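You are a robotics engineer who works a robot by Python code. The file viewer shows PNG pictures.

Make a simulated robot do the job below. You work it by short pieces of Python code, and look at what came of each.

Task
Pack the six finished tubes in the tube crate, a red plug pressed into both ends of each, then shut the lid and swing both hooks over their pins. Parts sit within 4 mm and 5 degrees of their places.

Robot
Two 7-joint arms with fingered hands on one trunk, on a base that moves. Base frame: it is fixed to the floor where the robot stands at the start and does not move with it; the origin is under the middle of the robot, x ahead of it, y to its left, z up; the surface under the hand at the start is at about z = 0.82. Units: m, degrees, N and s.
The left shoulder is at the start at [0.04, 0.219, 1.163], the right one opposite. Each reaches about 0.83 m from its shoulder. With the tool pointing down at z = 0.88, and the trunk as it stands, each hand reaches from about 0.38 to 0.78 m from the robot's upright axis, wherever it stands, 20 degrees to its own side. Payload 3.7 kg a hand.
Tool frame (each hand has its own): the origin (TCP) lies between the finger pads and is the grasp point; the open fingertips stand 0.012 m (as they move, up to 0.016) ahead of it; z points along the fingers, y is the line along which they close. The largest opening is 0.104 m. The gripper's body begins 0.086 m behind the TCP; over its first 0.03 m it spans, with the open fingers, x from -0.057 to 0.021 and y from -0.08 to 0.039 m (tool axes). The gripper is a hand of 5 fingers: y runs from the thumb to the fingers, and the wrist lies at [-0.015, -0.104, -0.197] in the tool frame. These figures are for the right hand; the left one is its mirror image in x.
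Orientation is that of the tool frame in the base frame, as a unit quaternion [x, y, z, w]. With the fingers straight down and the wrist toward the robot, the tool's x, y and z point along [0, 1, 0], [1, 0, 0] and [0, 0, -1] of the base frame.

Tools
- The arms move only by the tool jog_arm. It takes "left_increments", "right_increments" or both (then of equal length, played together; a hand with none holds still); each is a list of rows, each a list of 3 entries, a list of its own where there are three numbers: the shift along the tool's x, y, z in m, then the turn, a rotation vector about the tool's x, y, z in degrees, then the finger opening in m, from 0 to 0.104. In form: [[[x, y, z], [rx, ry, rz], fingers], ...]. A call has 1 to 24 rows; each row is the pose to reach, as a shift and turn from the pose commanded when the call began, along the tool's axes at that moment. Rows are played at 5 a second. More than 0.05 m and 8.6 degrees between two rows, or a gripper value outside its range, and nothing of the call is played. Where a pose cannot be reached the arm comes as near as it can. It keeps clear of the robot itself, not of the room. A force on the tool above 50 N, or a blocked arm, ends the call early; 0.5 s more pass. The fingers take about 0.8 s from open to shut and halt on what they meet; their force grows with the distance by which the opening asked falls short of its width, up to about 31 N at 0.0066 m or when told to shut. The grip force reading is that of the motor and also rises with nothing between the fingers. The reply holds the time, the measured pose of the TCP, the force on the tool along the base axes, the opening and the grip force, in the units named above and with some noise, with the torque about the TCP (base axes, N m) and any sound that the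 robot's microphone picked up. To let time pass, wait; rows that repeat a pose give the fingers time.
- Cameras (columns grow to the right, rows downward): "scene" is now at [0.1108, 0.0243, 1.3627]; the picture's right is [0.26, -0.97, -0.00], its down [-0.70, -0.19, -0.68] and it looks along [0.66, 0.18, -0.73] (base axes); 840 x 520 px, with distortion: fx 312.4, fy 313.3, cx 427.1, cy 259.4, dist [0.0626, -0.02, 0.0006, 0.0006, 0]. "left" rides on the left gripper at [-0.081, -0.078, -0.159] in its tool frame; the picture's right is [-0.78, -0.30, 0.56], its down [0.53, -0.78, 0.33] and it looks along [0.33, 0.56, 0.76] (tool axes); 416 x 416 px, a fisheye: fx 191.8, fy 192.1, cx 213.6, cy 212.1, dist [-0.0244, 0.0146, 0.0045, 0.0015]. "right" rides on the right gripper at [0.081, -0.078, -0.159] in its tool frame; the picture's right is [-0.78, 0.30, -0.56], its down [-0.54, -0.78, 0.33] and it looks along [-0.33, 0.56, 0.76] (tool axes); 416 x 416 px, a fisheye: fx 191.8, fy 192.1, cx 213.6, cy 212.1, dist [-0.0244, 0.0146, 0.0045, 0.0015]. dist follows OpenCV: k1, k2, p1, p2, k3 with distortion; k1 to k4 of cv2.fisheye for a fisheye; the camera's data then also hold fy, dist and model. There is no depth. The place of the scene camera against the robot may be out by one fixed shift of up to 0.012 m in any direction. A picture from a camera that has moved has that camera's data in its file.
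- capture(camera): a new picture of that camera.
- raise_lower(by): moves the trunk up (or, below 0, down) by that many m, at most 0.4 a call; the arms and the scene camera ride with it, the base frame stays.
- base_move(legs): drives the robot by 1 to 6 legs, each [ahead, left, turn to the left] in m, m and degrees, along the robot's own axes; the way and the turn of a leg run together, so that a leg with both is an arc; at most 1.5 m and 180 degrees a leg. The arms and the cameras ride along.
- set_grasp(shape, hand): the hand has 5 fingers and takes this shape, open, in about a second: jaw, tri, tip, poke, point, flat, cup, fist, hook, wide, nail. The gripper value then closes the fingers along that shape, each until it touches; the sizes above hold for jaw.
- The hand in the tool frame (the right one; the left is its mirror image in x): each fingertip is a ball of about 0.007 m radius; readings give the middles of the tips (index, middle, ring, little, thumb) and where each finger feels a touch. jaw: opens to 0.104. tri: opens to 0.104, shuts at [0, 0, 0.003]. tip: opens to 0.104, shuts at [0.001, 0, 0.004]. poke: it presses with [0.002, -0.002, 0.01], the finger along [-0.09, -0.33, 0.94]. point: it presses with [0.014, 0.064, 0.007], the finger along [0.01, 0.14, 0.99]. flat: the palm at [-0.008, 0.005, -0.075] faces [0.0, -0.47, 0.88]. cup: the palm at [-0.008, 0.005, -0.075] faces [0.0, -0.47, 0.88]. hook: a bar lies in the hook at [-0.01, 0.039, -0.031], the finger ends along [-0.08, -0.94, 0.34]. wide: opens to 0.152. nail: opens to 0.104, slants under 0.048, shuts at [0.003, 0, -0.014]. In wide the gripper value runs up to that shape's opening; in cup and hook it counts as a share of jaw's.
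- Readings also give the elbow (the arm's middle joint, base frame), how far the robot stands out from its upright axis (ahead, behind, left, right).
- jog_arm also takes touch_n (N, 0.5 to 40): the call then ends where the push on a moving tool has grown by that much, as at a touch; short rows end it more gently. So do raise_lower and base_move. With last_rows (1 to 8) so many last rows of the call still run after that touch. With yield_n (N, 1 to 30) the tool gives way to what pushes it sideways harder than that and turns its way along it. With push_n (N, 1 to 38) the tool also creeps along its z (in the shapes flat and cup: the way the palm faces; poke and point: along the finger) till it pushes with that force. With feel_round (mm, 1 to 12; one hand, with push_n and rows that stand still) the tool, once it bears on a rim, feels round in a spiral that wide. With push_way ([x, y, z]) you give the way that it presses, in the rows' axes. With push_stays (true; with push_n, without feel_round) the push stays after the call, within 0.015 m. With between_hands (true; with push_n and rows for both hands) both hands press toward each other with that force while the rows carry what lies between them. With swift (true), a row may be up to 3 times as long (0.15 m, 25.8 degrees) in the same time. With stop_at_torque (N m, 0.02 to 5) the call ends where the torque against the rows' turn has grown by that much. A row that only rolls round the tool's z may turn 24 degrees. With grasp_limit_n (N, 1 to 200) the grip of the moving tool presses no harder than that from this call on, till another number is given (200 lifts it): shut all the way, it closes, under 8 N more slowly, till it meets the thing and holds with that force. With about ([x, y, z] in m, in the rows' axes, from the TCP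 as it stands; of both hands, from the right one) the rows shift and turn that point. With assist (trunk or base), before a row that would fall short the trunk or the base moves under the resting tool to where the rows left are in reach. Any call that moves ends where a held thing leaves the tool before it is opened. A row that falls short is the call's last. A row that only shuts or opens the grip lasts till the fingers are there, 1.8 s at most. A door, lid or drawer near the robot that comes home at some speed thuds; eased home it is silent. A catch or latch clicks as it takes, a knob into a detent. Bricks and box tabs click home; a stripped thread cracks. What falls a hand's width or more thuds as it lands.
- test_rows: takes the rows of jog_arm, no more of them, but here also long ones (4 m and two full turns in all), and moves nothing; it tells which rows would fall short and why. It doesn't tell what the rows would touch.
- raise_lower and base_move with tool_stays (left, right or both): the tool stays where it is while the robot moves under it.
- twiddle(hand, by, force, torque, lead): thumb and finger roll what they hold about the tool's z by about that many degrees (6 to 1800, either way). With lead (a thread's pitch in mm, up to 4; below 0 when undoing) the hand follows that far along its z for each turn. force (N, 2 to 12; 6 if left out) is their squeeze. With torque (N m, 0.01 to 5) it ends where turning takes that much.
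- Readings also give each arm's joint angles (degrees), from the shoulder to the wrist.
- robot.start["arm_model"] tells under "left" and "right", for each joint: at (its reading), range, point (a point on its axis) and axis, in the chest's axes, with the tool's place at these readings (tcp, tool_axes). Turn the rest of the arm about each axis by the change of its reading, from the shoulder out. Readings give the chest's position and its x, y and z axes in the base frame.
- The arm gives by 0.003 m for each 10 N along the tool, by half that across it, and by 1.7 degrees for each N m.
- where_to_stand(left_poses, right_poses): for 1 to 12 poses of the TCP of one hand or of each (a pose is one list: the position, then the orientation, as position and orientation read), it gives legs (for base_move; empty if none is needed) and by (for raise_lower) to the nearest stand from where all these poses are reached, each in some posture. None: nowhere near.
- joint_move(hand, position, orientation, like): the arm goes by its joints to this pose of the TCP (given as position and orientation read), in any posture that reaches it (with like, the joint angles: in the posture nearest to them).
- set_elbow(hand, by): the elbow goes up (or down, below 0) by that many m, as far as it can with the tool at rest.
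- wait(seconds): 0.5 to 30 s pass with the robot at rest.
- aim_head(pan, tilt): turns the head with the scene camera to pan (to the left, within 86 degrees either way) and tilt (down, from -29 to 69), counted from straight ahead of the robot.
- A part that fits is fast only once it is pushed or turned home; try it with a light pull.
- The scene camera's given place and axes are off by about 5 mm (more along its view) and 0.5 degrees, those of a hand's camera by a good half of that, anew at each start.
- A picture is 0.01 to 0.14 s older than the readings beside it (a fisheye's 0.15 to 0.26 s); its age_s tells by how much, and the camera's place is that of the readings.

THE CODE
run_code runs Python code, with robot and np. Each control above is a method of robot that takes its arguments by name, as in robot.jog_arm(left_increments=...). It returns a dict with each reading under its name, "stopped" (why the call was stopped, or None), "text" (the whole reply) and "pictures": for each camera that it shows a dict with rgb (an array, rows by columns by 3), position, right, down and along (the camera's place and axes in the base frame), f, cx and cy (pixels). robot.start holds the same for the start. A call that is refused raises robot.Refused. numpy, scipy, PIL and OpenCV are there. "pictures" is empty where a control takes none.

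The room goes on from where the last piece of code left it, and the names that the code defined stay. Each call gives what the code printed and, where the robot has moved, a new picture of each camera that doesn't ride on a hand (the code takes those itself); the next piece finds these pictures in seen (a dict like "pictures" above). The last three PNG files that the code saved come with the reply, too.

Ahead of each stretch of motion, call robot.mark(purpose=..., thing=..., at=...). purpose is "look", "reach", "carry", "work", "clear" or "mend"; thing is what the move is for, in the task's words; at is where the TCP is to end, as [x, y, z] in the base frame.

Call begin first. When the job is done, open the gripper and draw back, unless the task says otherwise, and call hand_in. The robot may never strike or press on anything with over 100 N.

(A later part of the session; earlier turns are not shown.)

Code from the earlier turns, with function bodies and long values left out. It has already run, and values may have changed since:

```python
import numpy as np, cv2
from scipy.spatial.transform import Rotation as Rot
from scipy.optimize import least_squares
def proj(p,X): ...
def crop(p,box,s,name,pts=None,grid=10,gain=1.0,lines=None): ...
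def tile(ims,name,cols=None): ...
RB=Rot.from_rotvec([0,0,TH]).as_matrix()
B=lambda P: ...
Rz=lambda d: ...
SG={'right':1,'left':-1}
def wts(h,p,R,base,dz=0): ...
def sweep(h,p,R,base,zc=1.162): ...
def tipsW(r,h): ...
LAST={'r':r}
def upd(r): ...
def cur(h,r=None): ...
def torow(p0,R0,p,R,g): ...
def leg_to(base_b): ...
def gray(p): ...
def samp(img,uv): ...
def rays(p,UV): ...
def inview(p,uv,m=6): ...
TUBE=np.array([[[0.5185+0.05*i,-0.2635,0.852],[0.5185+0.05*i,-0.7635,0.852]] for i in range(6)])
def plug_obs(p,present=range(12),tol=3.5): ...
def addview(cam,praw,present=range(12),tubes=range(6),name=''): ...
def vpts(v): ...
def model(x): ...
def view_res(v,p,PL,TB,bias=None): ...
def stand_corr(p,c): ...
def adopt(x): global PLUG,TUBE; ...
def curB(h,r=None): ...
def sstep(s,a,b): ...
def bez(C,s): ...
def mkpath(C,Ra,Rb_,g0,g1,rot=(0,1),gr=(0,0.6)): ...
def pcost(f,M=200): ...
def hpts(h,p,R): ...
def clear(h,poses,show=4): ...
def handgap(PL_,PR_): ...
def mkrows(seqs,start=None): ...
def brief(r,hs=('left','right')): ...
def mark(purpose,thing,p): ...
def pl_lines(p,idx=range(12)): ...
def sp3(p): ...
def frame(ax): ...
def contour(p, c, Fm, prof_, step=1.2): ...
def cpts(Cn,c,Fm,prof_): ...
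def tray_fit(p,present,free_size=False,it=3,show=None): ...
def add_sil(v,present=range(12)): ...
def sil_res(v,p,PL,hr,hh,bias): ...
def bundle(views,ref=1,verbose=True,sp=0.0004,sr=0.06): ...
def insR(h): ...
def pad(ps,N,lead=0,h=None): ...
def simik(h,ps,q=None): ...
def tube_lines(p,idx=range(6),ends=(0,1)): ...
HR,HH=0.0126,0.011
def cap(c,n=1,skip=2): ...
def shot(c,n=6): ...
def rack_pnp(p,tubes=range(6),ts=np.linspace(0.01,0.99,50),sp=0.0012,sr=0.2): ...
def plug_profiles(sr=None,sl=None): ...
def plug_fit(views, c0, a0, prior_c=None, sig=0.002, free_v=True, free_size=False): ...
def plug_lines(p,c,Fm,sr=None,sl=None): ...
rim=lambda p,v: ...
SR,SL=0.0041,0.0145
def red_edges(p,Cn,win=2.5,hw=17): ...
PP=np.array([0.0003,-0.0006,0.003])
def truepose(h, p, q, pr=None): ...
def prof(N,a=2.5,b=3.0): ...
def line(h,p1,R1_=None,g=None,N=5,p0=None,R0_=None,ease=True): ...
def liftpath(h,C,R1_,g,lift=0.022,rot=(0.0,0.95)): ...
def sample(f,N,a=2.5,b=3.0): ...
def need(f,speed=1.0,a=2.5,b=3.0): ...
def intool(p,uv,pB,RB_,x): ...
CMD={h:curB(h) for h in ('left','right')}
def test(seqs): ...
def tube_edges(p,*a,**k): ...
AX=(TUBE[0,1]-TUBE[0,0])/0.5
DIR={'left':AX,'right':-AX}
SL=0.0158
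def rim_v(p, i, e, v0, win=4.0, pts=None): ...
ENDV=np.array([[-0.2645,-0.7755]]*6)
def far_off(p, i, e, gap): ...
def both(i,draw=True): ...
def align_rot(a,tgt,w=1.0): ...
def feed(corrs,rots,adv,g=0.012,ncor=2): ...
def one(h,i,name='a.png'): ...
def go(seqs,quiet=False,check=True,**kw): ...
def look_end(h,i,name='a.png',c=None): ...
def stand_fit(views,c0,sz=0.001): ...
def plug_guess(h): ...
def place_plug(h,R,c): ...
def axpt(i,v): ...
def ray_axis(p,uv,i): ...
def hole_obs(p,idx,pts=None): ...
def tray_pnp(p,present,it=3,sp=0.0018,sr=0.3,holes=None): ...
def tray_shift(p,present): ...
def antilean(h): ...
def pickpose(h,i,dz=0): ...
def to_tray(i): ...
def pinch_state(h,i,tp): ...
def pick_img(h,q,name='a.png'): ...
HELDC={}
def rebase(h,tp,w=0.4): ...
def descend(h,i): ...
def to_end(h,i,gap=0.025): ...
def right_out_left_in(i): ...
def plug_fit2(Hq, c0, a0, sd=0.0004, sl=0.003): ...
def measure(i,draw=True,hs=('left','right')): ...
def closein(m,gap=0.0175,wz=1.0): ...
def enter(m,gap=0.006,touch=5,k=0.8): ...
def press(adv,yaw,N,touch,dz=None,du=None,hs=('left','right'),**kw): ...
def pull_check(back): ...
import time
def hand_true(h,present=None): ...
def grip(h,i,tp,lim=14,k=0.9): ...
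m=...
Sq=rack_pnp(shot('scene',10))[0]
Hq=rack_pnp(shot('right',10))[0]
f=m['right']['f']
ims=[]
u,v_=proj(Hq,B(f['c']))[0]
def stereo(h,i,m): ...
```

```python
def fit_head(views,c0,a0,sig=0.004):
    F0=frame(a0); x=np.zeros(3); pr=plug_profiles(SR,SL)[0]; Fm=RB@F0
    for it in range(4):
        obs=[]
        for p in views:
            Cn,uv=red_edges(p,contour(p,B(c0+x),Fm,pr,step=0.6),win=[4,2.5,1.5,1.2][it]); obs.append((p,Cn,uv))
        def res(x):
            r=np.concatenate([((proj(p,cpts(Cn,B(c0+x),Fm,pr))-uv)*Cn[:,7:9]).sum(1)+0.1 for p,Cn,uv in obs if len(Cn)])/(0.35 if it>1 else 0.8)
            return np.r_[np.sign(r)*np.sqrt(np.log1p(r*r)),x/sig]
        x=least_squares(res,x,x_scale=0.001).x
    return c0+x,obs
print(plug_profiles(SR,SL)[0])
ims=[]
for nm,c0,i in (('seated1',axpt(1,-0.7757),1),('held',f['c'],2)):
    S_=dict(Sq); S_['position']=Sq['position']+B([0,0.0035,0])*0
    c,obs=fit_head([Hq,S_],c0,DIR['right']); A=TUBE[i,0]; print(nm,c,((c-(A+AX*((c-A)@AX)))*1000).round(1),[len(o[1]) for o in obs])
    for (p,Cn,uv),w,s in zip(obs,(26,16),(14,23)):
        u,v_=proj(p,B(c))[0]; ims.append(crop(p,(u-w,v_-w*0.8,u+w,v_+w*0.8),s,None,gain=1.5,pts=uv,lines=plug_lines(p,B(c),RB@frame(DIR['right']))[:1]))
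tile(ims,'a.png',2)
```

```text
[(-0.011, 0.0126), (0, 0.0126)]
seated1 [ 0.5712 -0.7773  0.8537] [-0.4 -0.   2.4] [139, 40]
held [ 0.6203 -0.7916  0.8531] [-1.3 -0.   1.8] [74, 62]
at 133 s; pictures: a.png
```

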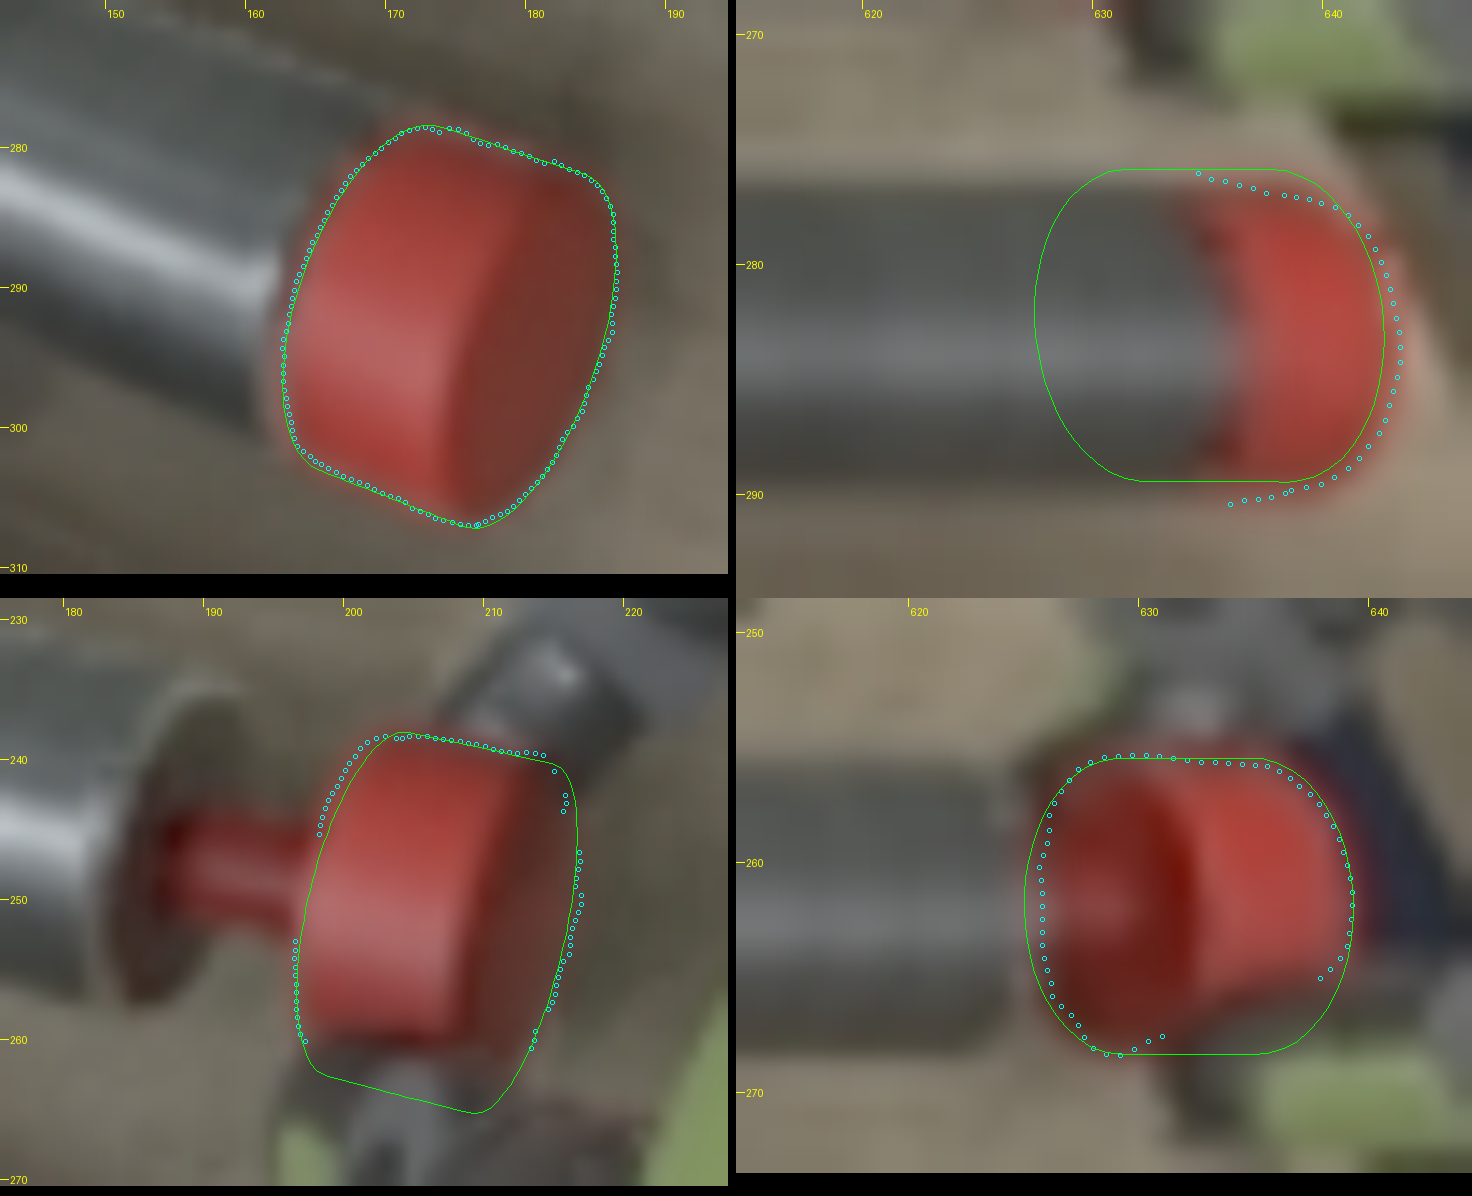

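```python
def head1(p,c0,a0,sel=None):
    # single view, 2 dof (perpendicular to the line of sight)
    Fm=RB@frame(a0); pr=plug_profiles(SR,SL)[0]; los=c0-RB.T@p['position']; los/=np.linalg.norm(los); E=frame(los)[:,:2]; x=np.zeros(2)
    for it in range(4):
        Cn,uv=red_edges(p,contour(p,B(c0+E@x),Fm,pr,step=0.5),win=[4,2.5,1.5,1.2][it])
        if sel is not None:
            k=sel(Cn); Cn,uv=Cn[k],uv[k]
        def res(x):
            r=(((proj(p,cpts(Cn,B(c0+E@x),Fm,pr))-uv)*Cn[:,7:9]).sum(1)+0.1)/(0.35 if it>1 else 0.8)
            return np.r_[np.sign(r)*np.sqrt(np.log1p(r*r)),x/0.01]
        x=least_squares(res,x,x_scale=0.001).x
    return c0+E@x,len(uv)
def rays2(o1,c1,o2,c2):
    d1=(c1-o1)/np.linalg.norm(c1-o1); d2=(c2-o2)/np.linalg.norm(c2-o2); t=np.linalg.lstsq(np.c_[d1,-d2],o2-o1,rcond=None)[0]
    return o1+d1*t[0],np.linalg.norm(o1+d1*t[0]-o2-d2*t[1])
def diffstereo(h,i,j,Hq,Sq,c,a):
    oh=RB.T@Hq['position']; os_=RB.T@Sq['position']; e=0 if h=='left' else 1
    sel=(lambda Cn:Cn[:,7]>0.1) if e else (lambda Cn:Cn[:,7]<-0.1)
    ch,n1=head1(Hq,axpt(j,ENDV[j,e]),DIR[h]); ref,miss=rays2(TUBE[j,0],TUBE[j,1],oh,ch)
    cs,n2=head1(Sq,ref,DIR[h],sel); ds=cs-ref
    c1,n3=head1(Hq,c,a); c2,n4=head1(Sq,c+ds,a,sel); X,miss2=rays2(oh,c1,os_,c2-ds); A=TUBE[i,0]
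    print('ref',ref,round(miss*1000,1),'scene shift',(ds*1000).round(1),'held',X,((X-(A+AX*((X-A)@AX)))*1000).round(1),'miss',round(miss2*1000,1),(n1,n2,n3,n4),'dist',np.linalg.norm(X-oh).round(4),np.linalg.norm(HELDC[h]).round(4)); return X
X=diffstereo('right',2,1,Hq,Sq,f['c'],f['a'])
XL=diffstereo('left',2,1,m['left']['H'],Sq,m['left']['f']['c'],m['left']['f']['a'])
```

```text
ref [ 0.5715 -0.7762  0.8513] 0.1 scene shift [-0.6 -2.3  1.4] held [ 0.622  -0.7904  0.8499] [ 0.4  0.  -1.4] miss 0.6 (164, 35, 90, 23) dist 0.1951 0.1958
ref [ 0.5698 -0.263   0.8513] 0.3 scene shift [ 1.4 -6.6 -0.9] held [ 0.6207 -0.2528  0.8512] [ 0.9  0.  -0.1] miss 2.9 (163, 26, 110, 20) dist 0.1965 0.1944
at 133 s; pictures: none, as the robot has not moved
```

```python
corrs={'right':np.array([-0.0005,0,0.0021]),'left':np.array([0,0,-0.0006])}; rots={h:np.zeros(3) for h in corrs}
adv={'right':[0,0.002,0.0045,0.007,0.0075],'left':[0,0.001,0.0025,0.004,0.0045]}
mark('mend','red plug',CMD['right'][0]+DIR['right']*0.0075)
r=go(feed(corrs,rots,adv,ncor=1),touch_n=5); time.sleep(0.3); m=measure(2)
```

```text
R p[ 0.6228 -0.7886  0.8479] F[-1.  -0.8  0.7] T[-0.02  0.    0.02] gap 0.0195 gf 6.2 elbow[ 0.23 -0.87  0.99] q[-19  55  27  81 107 -61 -10]
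  L p[ 0.6226 -0.245   0.8481] F[0.6 3.1 0.4] T[ 0.02 -0.02  0.02] gap 0.0238 gf 13.8 elbow[0.24 0.   0.93] q[ 30  30 -36  95  64 -50  33]
  t 134.0 chest z 1.1618 stopped: None ['left_touch: [[-0.0011, 0.0133, 0.0026], -, -, -, [0.0016, -0.0119, 0.0022]]', 'right_touch: [[-0.0005, 0.0129, 0.0027], -, -, -, [-0.0008, -0.0119, 0.0033]]', "left joints allow a turn about the tool's z of: [110.0, -160.0]", "right joints allow a turn about the tool's z of: [130.0, -70.0]"]
left: edges 195 y [ 0.1  1.2 -0.3] held [-0.1  0.3] tip [-0.1  0.3] ax [0.2 0.1] | fit head [0.6 0.4] tip [0.3 0.1] ax [-1.2 -1.4] shift [0.7 0.6 0.1] | face -0.2628 gap 9.7 n 84
right: edges 182 y [-0.7 -1.2 -3. ] held [-0.9  1.6] tip [-1.   1.6] ax [-0.3  0.2] | fit head [-0.5  0.6] tip [-1.   0.4] ax [-2.5 -0.6] shift [ 0.4 -3.  -1. ] | face -0.7754 gap 8.3 n 63
at 134 s; pictures: scene, a.png
```

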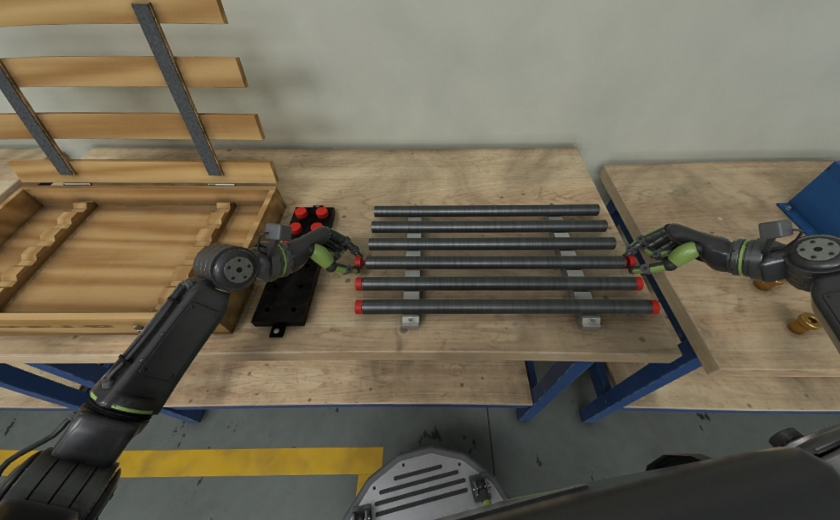

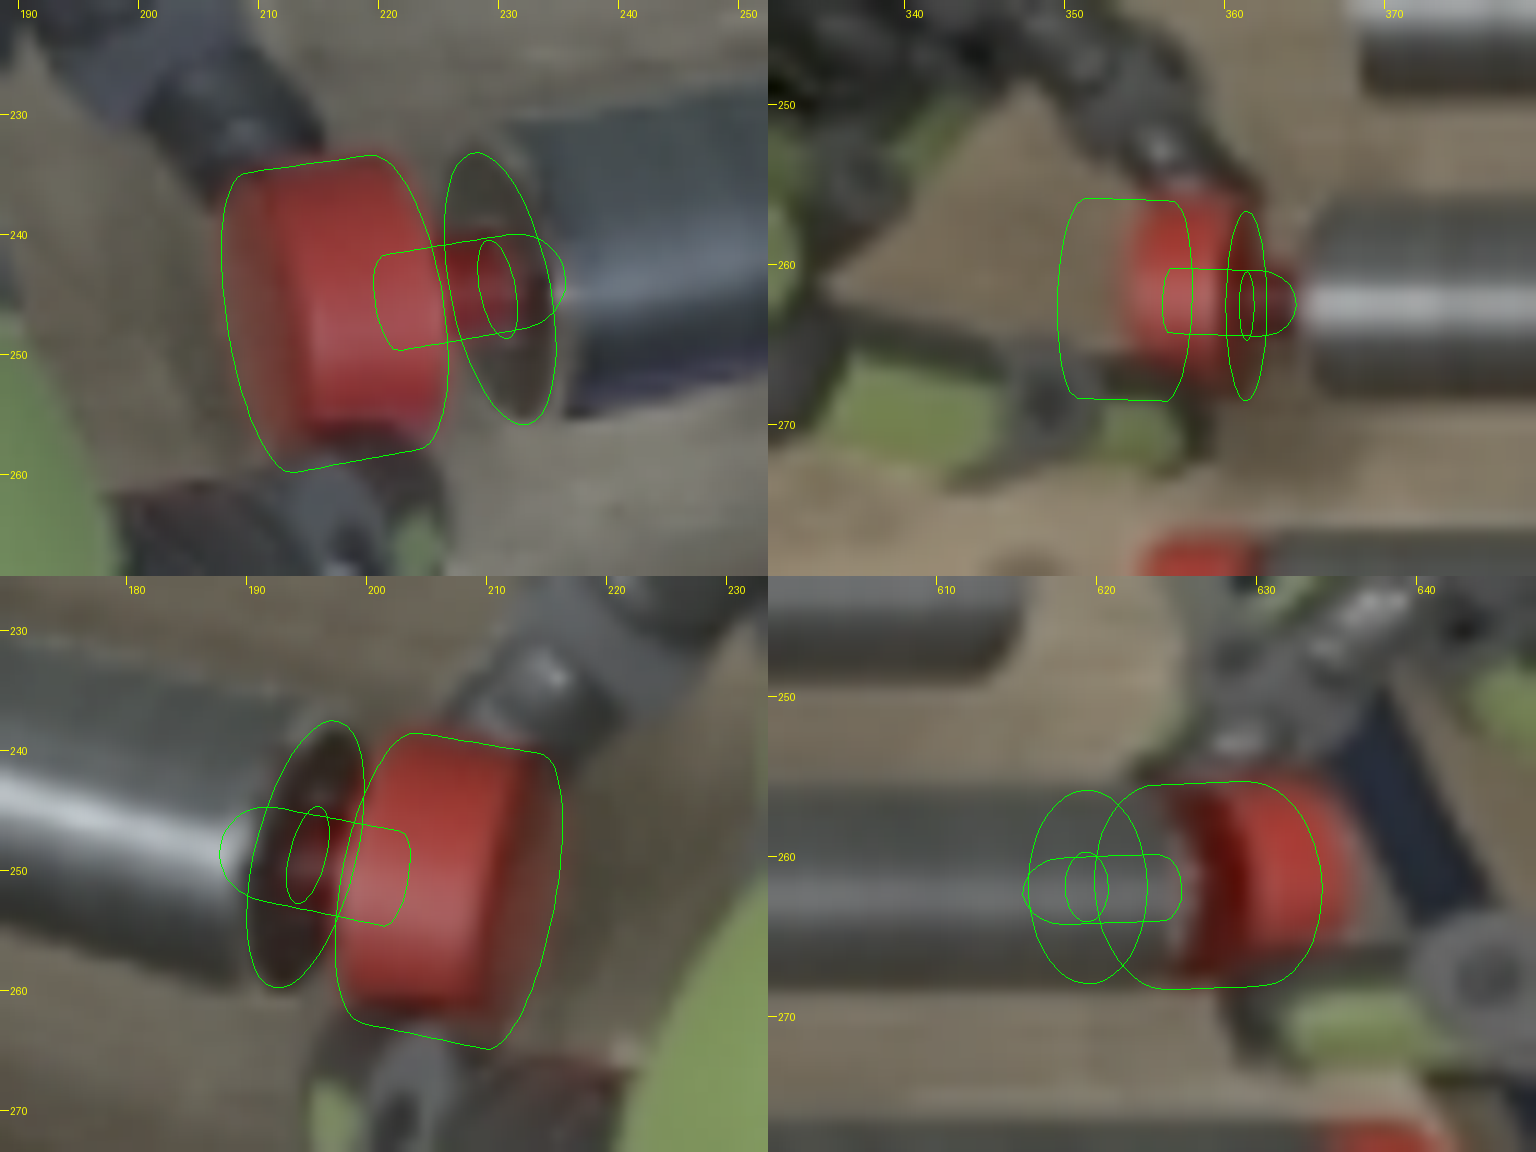

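```python
def home(m,extra=0.008):
    adv={h:m[h]['gap']+extra for h in m}
    mark('work','red plug',CMD['right'][0]+DIR['right']*adv['right'])
    return press(adv,{'left':3,'right':3},8,22,grasp_limit_n=200)
r=home(m); time.sleep(0.3); m=measure(2)
```

```text
L p[ 0.6214 -0.2572  0.8504] F[-3.  17.7  0.7] T[0.02 0.03 0.09] gap 0.0185 gf 30.9 elbow[ 0.24 -0.01  0.92] q[ 29  29 -36  99  55 -50  41]
  R p[ 0.6216 -0.7814  0.8485] F[ -1.2 -18.8  -3.9] T[-0.01  0.04 -0.18] gap 0.0172 gf 25.0 elbow[ 0.22 -0.87  0.99] q[-22  54  29  87 104 -56  -3]
  t 136.1 chest z 1.1605 stopped: None ['left_touch: [[0.001, 0.0136, 0.0038], -, -, -, [0.0031, -0.0114, 0.0018]]', 'right_touch: [[0.0043, 0.0123, 0.0036], -, -, -, [0.0005, -0.0118, 0.0024]]', "left joints allow a turn about the tool's z of: [120.0, -170.0]", "right joints allow a turn about the tool's z of: [130.0, -80.0]", 'heard: snap, snap']
left: edges 193 y [-0.1  0.1 -0.3] held [-0.2  1. ] tip [0.5 0.9] ax [ 3.8 -0.2] | fit head [0.5 0.5] tip [0.2 0.5] ax [-1.  -0.2] shift [ 0.7  2.4 -0.4] | face -0.2640 gap 1.2 n 58
right: edges 185 y [-0.4 -2.7 -2.9] held [-1.5  1.8] tip [-0.8  1.8] ax [ 3.2 -0.3] | fit head [-1.5  2.1] tip [-1.1  2.1] ax [ 1.9 -0. ] shift [-0.   0.9  0.3] | face -0.7742 gap -2.9 n 16
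at 136 s; pictures: scene, a.png
```

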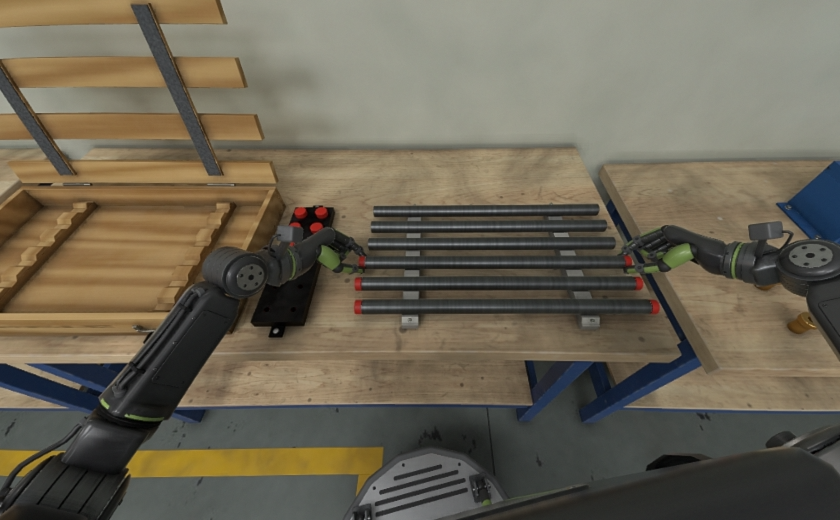

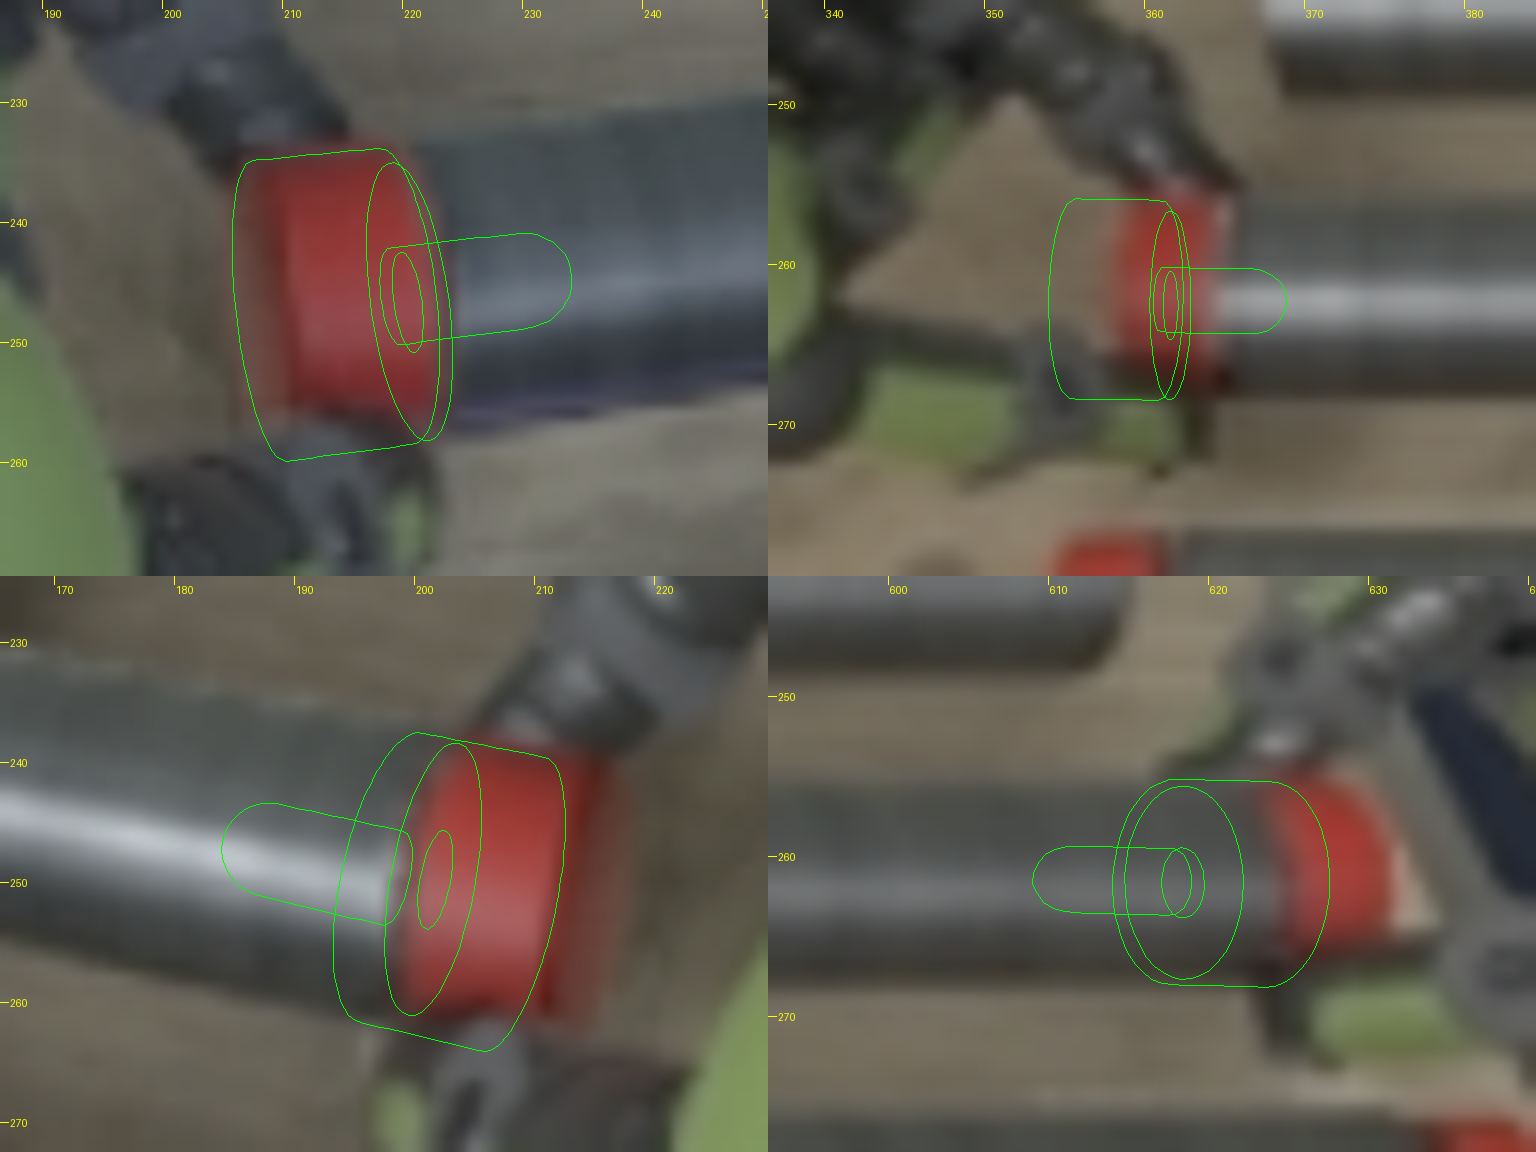

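```python
def pull(r):
    F=np.mean([abs((RB.T@np.array(r[h+'_wrist_force']))[1]) for h in ('left','right')]); b=(F+3.5)*0.00073
    mark('work','red plug',CMD['right'][0]-DIR['right']*b)
    seq={}
    for h in ('left','right'):
        p0,R0_=CMD[h]; seq[h]=[(p0-DIR[h]*b*s,R0_,0.012) for s in (0.3,0.62,0.88,1)]
    return go(seq)
r=pull(r)
def ends_img(i):
    ims=[]; S=shot('scene',4)
    for e,h in enumerate(('left','right')):
        H=shot(h,5); c=B(axpt(i,ENDV[i,e]))
        for p_,w,s in ((H,32,10),(S,20,16)):
            u,v_=proj(p_,c)[0]; ims.append(crop(p_,(u-w,v_-w*0.7,u+w,v_+w*0.7),s,None,gain=1.4))
    tile(ims,'a.png',2)
time.sleep(0.3); ends_img(2)
```

```text
L p[ 0.6207 -0.2528  0.8474] F[-0.1 -4.7 -2.8] T[-0.   -0.01 -0.08] gap 0.0187 gf 30.7 elbow[ 0.23 -0.    0.92] q[ 29  30 -36  98  58 -50  39]
  R p[ 0.6213 -0.7847  0.8488] F[-0.9  6.9 -0.4] T[-0.01  0.01  0.06] gap 0.0162 gf 21.8 elbow[ 0.23 -0.87  0.99] q[-21  54  29  85 105 -58  -6]
  t 137.4 chest z 1.1621 stopped: None ['left_touch: [[-0.0007, 0.0127, 0.0028], -, -, -, [-0.002, -0.012, 0.0034]]', 'right_touch: [[0.0003, 0.0137, 0.003], -, -, -, [0.0016, -0.0111, 0.0033]]', "left joints allow a turn about the tool's z of: [120.0, -170.0]", "right joints allow a turn about the tool's z of: [130.0, -70.0]"]
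at 137 s; pictures: scene, a.png
```

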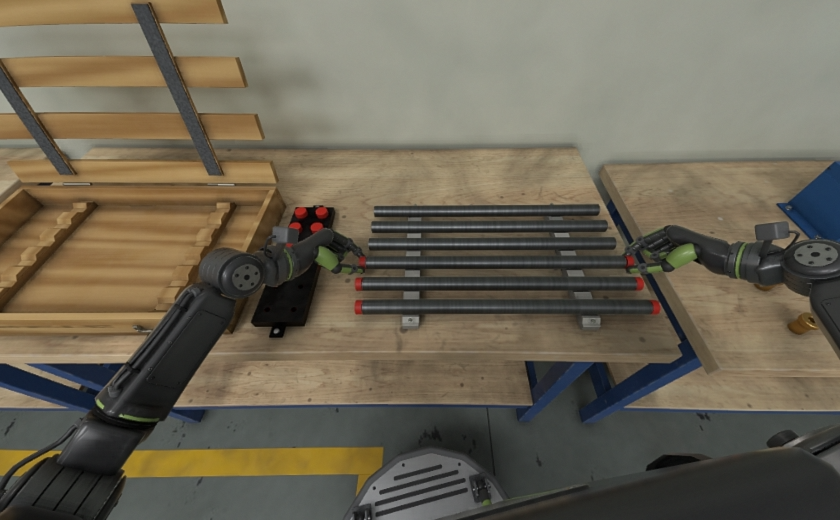

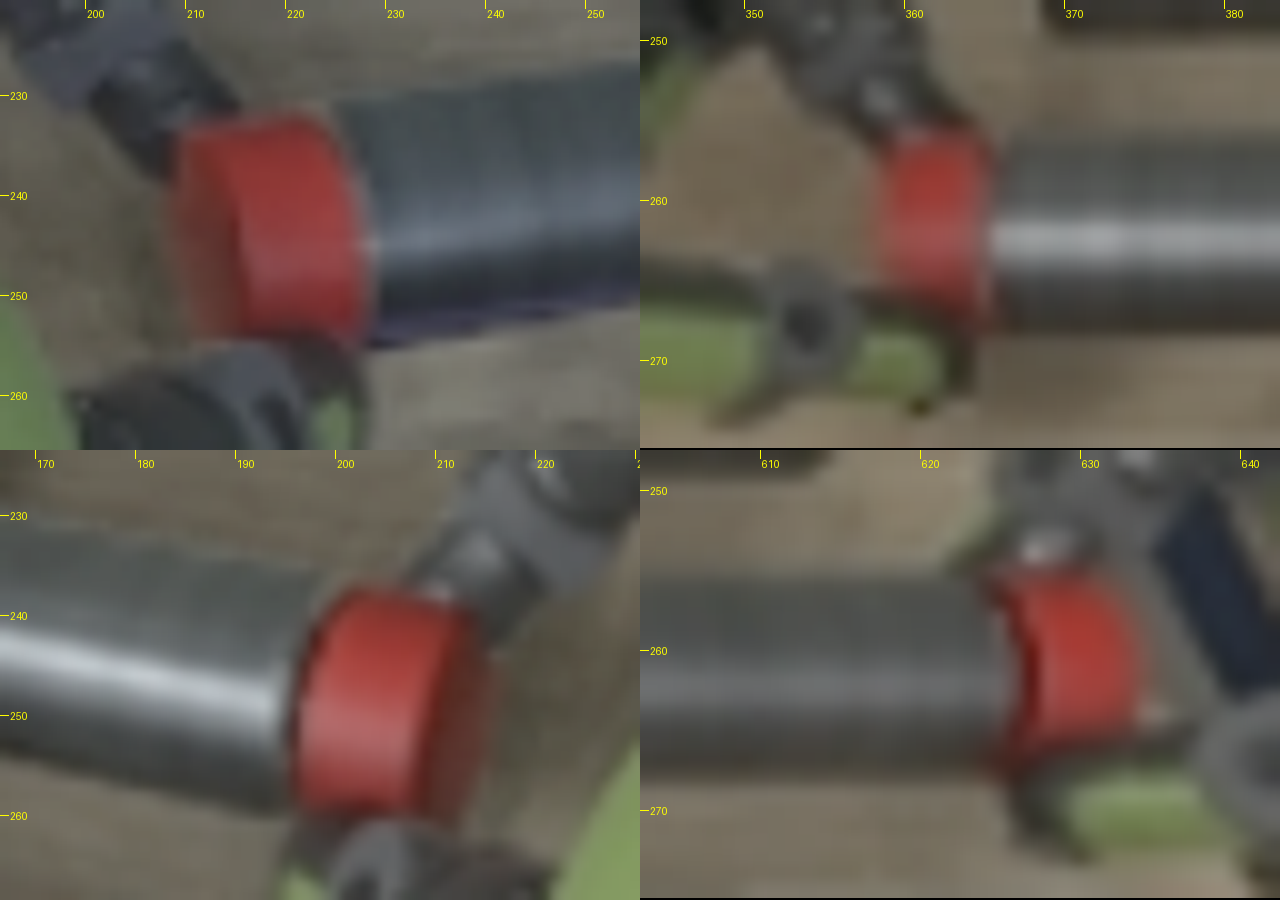

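```python
m=measure(2,draw=False)
mark('work','red plug',CMD['right'][0]+DIR['right']*0.015)
r=press({'left':0.013,'right':0.015},{'left':0,'right':0},5,24); time.sleep(0.3); ends_img(2)
```

```text
left: edges 195 y [-0.1  0.2 -0.2] held [-1.4 -0.4] tip [-0.8 -0.3] ax [3.  0.5] | fit head [-0.2  0.6] tip [0.2 0.3] ax [ 1.9 -1.5] shift [ 1.2 -1.3  1.1] | face -0.2640 gap 1.9 n 70
right: edges 183 y [-0.2 -2.  -2.1] held [-1.7  1.1] tip [-1.2  1.2] ax [2.5 0.4] | fit head [-1.2  0.6] tip [-1.  0.] ax [ 0.5 -2.6] shift [ 0.6 -2.2 -0.6] | face -0.7757 gap 4.1 n 59
  L p[ 0.6225 -0.2555  0.849 ] F[-3.6 11.8  0.3] T[ 0.01  0.04 -0.06] gap 0.0187 gf 30.8 elbow[ 0.24 -0.    0.92] q[ 29  29 -36  98  56 -50  40]
  R p[ 0.6243 -0.7805  0.8513] F[ -0.8 -13.8   1.1] T[-0.02  0.01 -0.09] gap 0.0165 gf 19.2 elbow[ 0.22 -0.87  0.99] q[-22  54  29  87 104 -56  -3]
  t 138.9 chest z 1.1614 stopped: None ['left_touch: [[-0.0006, 0.0133, 0.0032], -, -, -, [0.001, -0.011, 0.0018]]', 'right_touch: [[0.0, 0.0136, 0.0021], -, -, -, [-0.0051, -0.0113, 0.0012]]', "left joints allow a turn about the tool's z of: [120.0, -170.0]", "right joints allow a turn about the tool's z of: [130.0, -80.0]"]
at 139 s; pictures: scene, a.png
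```

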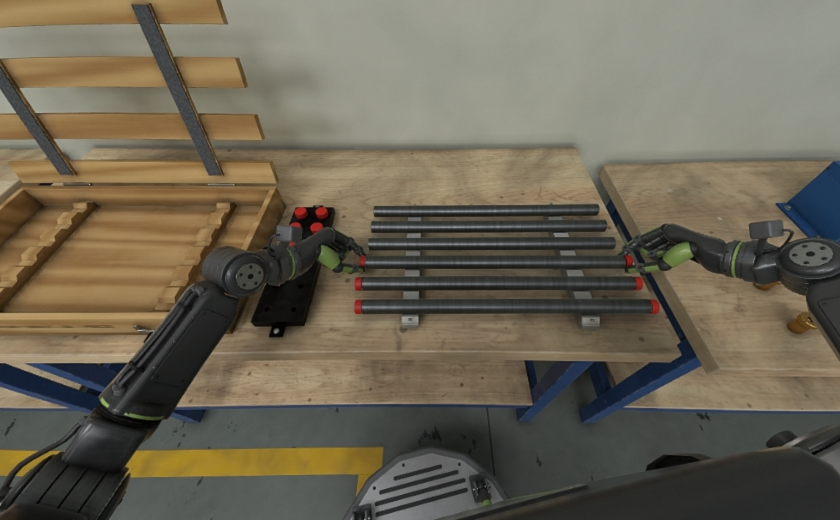

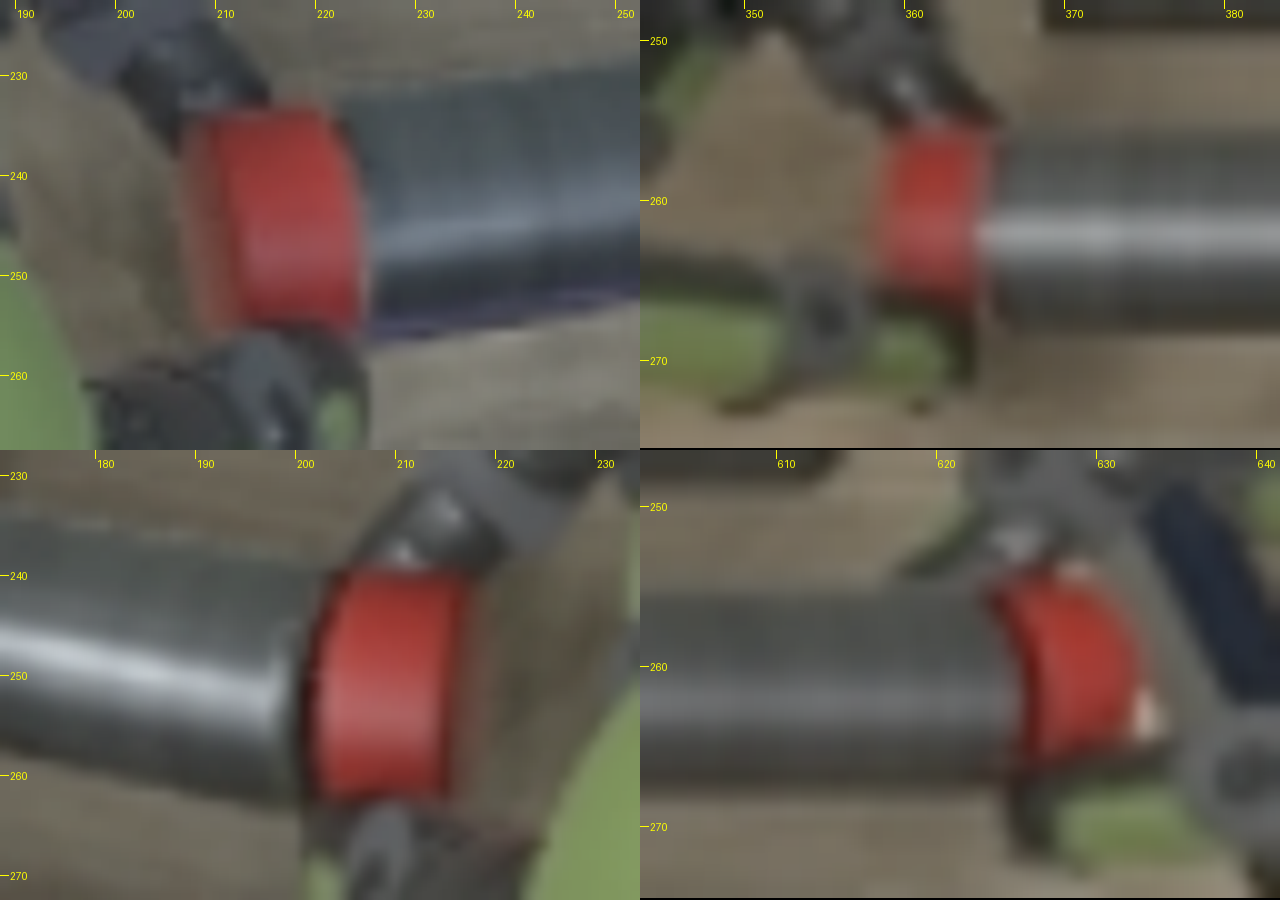

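```python
pL,RL=CMD['left']; pR,RR=CMD['right']; piv=pR+DIR['right']*0.005
def yawed(p,R,piv,a): D=Rz(a); return piv+D@(p-piv),D@R
p2,R2=yawed(pR,RR,piv,3); p2L,R2L=yawed(pL,RL,pL+DIR['left']*0.005,-2)
seq={'left':[(pL-DIR['left']*0.005,RL,0.012)]+[(p2L-DIR['left']*0.0085,R2L,0.012)]*4,
     'right':[(pR-DIR['right']*0.005,RR,0.012),(pR-DIR['right']*0.0095,RR,0.012),(pR-DIR['right']*0.0095,RR,0.034),(p2-DIR['right']*0.0145,R2,0.034),(p2-DIR['right']*0.015,R2,0.034)]}
mark('mend','red plug',seq['right'][-1][0]); r=go(seq); time.sleep(0.3); ends_img(2)
```

```text
L p[ 0.6214 -0.2542  0.848 ] F[-0.3  0.8 -2.1] T[-0.01  0.01 -0.02] gap 0.0187 gf 31.0 elbow[ 0.24 -0.    0.93] q[ 30  30 -37  96  60 -50  36]
  R p[ 0.622  -0.7891  0.849 ] F[-0.7 -0.4 -0.8] T[ 0.01 -0.    0.  ] gap 0.0328 gf 0.0 elbow[ 0.23 -0.87  0.99] q[-18  55  27  82 107 -61  -9]
  t 140.8 chest z 1.1618 stopped: None ['left_touch: [[-0.0014, 0.0133, 0.003], -, -, -, [0.0, -0.0119, 0.0023]]', "left joints allow a turn about the tool's z of: [110.0, -160.0]", "right joints allow a turn about the tool's z of: [130.0, -70.0]"]
at 141 s; pictures: scene, a.png
```

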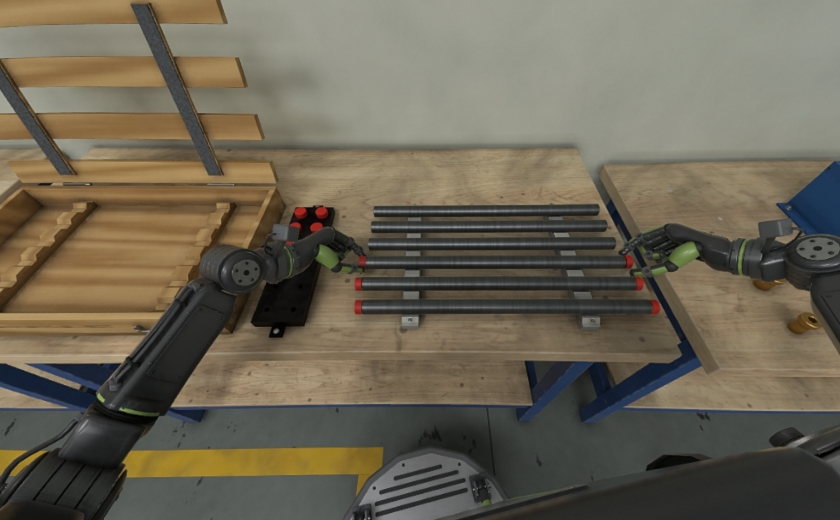

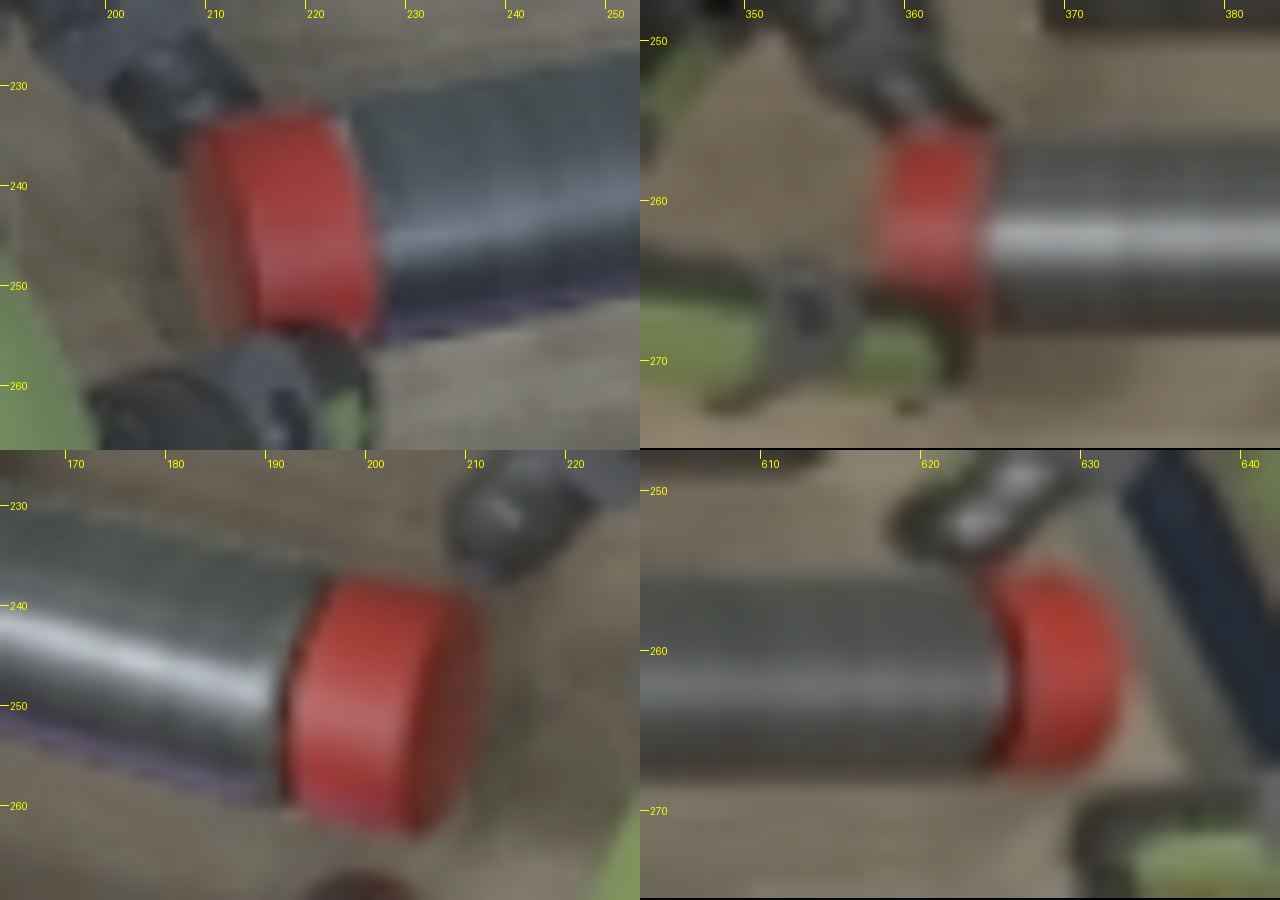

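```python
def onaxis(h,i):
    e=0 if h=='left' else 1; p=shot(h,6); Hq,y,v=rack_pnp(p); tp=truepose(h,p,Hq); oh=RB.T@Hq['position']
    c0=axpt(i,ENDV[i,e])-DIR[h]*0.002
    for k in range(2): c0,n=head1(Hq,c0,DIR[h])
    c,miss=rays2(TUBE[i,0],TUBE[i,1],oh,c0); d=tp[0]+tp[1]@(PP*[SG[h],1,1])-(c-DIR[h]*HH)
    print(h,'underside v',c[1].round(4),'miss',round(miss*1000,1),'n',n,'pinch: below top',round(d@DIR[h]*1000,1),'side(u)',round(d[0]*1000,1),'deep',round(-d[2]*1000,1),'rot',np.degrees(Rot.from_matrix(tp[1]@insR(h).T).as_rotvec()).round(1))
    return c,tp,Hq,d
cR,tpR,HqR,dR=onaxis('right',2); cL,tpL,HqL,dL=onaxis('left',2); print(cL[1]-cR[1])
```

```text
right underside v -0.7775 miss 0.6 n 151 pinch: below top 0.7 side(u) -0.3 deep 1.7 rot [0.3 0.2 0.7]
left underside v -0.2634 miss 1.0 n 111 pinch: below top 3.9 side(u) 1.8 deep 4.7 rot [-0.4 -0.2  1.8]
0.5141360515330047
at 141 s; pictures: none, as the robot has not moved
```

```python
pR,RR=CMD['right']; p1=pR+DIR['right']*0.0035+[0.0003,0,-0.001]
mark('mend','red plug',p1); r=go({'right':[(p1,RR,0.029),(p1,RR,0.012),(p1,RR,0.012)]}); time.sleep(0.3)
cR,tpR,HqR,dR=onaxis('right',2); ends_img(2)
```

```text
R p[ 0.6222 -0.7832  0.849 ] F[-1.2  1.6  0. ] T[ 0.02 -0.07  0.02] gap 0.0214 gf 21.7 elbow[ 0.24 -0.87  0.99] q[-18  55  27  82 106 -61  -8]
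  t 142.4 chest z 1.1619 stopped: None ['left_mean force: [-1.34, -0.34, -1.54]', 'left_touch: [[-0.0007, 0.0129, 0.0032], -, -, -, [0.0001, -0.0108, 0.0014]]', 'right_mean force: [-0.17, -0.42, 0.24]', 'right_touch: [[-0.0004, 0.0122, 0.003], -, -, -, [-0.0005, -0.0132, 0.0024]]', "right joints allow a turn about the tool's z of: [130.0, -70.0]"]
right underside v -0.7759 miss 0.2 n 121 pinch: below top 5.0 side(u) 0.5 deep 2.1 rot [0.2 0.3 0.7]
at 142 s; pictures: scene, a.png
```

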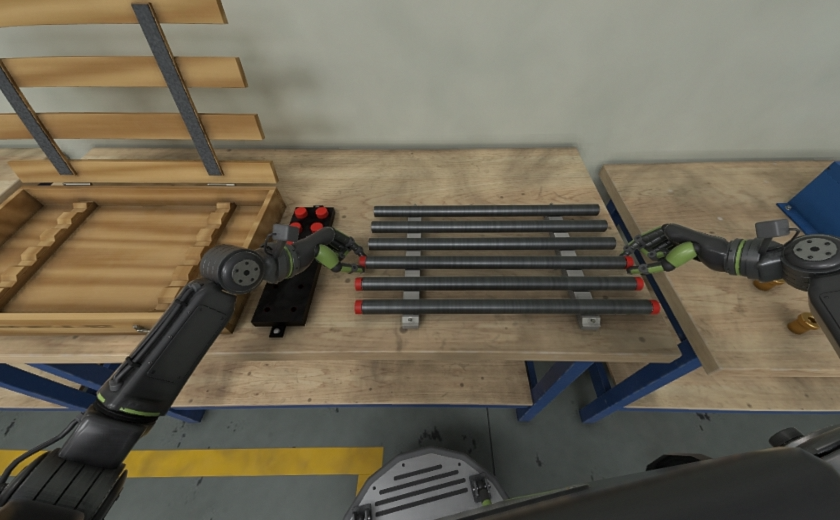

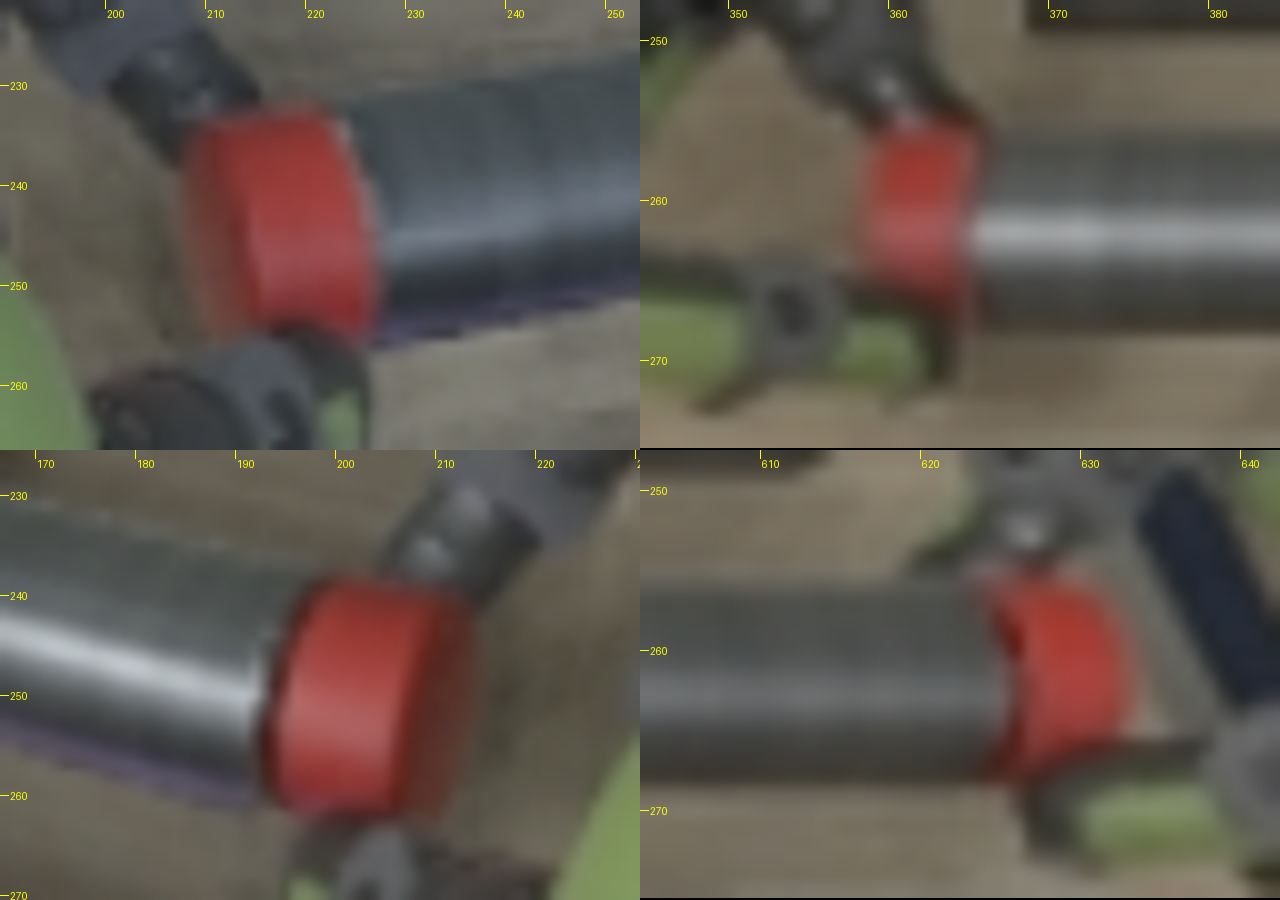

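```python
mark('work','red plug',CMD['right'][0]+DIR['right']*0.014)
r=press({'left':0.011,'right':0.015},{'left':2,'right':2.5},6,24); time.sleep(0.3); ends_img(2)
cR,tpR,HqR,dR=onaxis('right',2); cL,tpL,HqL,dL=onaxis('left',2); print(cL[1]-cR[1])
```

```text
L p[ 0.6226 -0.2566  0.8504] F[-1.3 15.9 -0.4] T[0.04 0.03 0.06] gap 0.0179 gf 27.5 elbow[ 0.24 -0.    0.92] q[ 29  29 -36  98  56 -51  41]
  R p[ 0.6228 -0.7798  0.8508] F[ -1.6 -19.4   2.6] T[-0.02  0.04 -0.15] gap 0.0195 gf 31.0 elbow[ 0.22 -0.87  0.99] q[-22  54  29  87 103 -56  -3]
  t 144.1 chest z 1.1616 stopped: None ['left_touch: [[-0.0001, 0.013, 0.0036], -, -, -, [0.0036, -0.0127, 0.0029]]', 'right_touch: [[0.0007, 0.0114, 0.0025], -, -, -, [-0.0035, -0.0124, 0.0017]]', "left joints allow a turn about the tool's z of: [120.0, -170.0]", "right joints allow a turn about the tool's z of: [130.0, -80.0]"]
right underside v -0.7755 miss 0.4 n 94 pinch: below top 8.4 side(u) 0.7 deep -0.5 rot [-0.1 -0.1 -2.7]
left underside v -0.2628 miss 0.7 n 101 pinch: below top 7.2 side(u) 1.7 deep 2.6 rot [ 0.2 -0.2  4.3]
0.5127620360310292
at 144 s; pictures: scene, a.png
```

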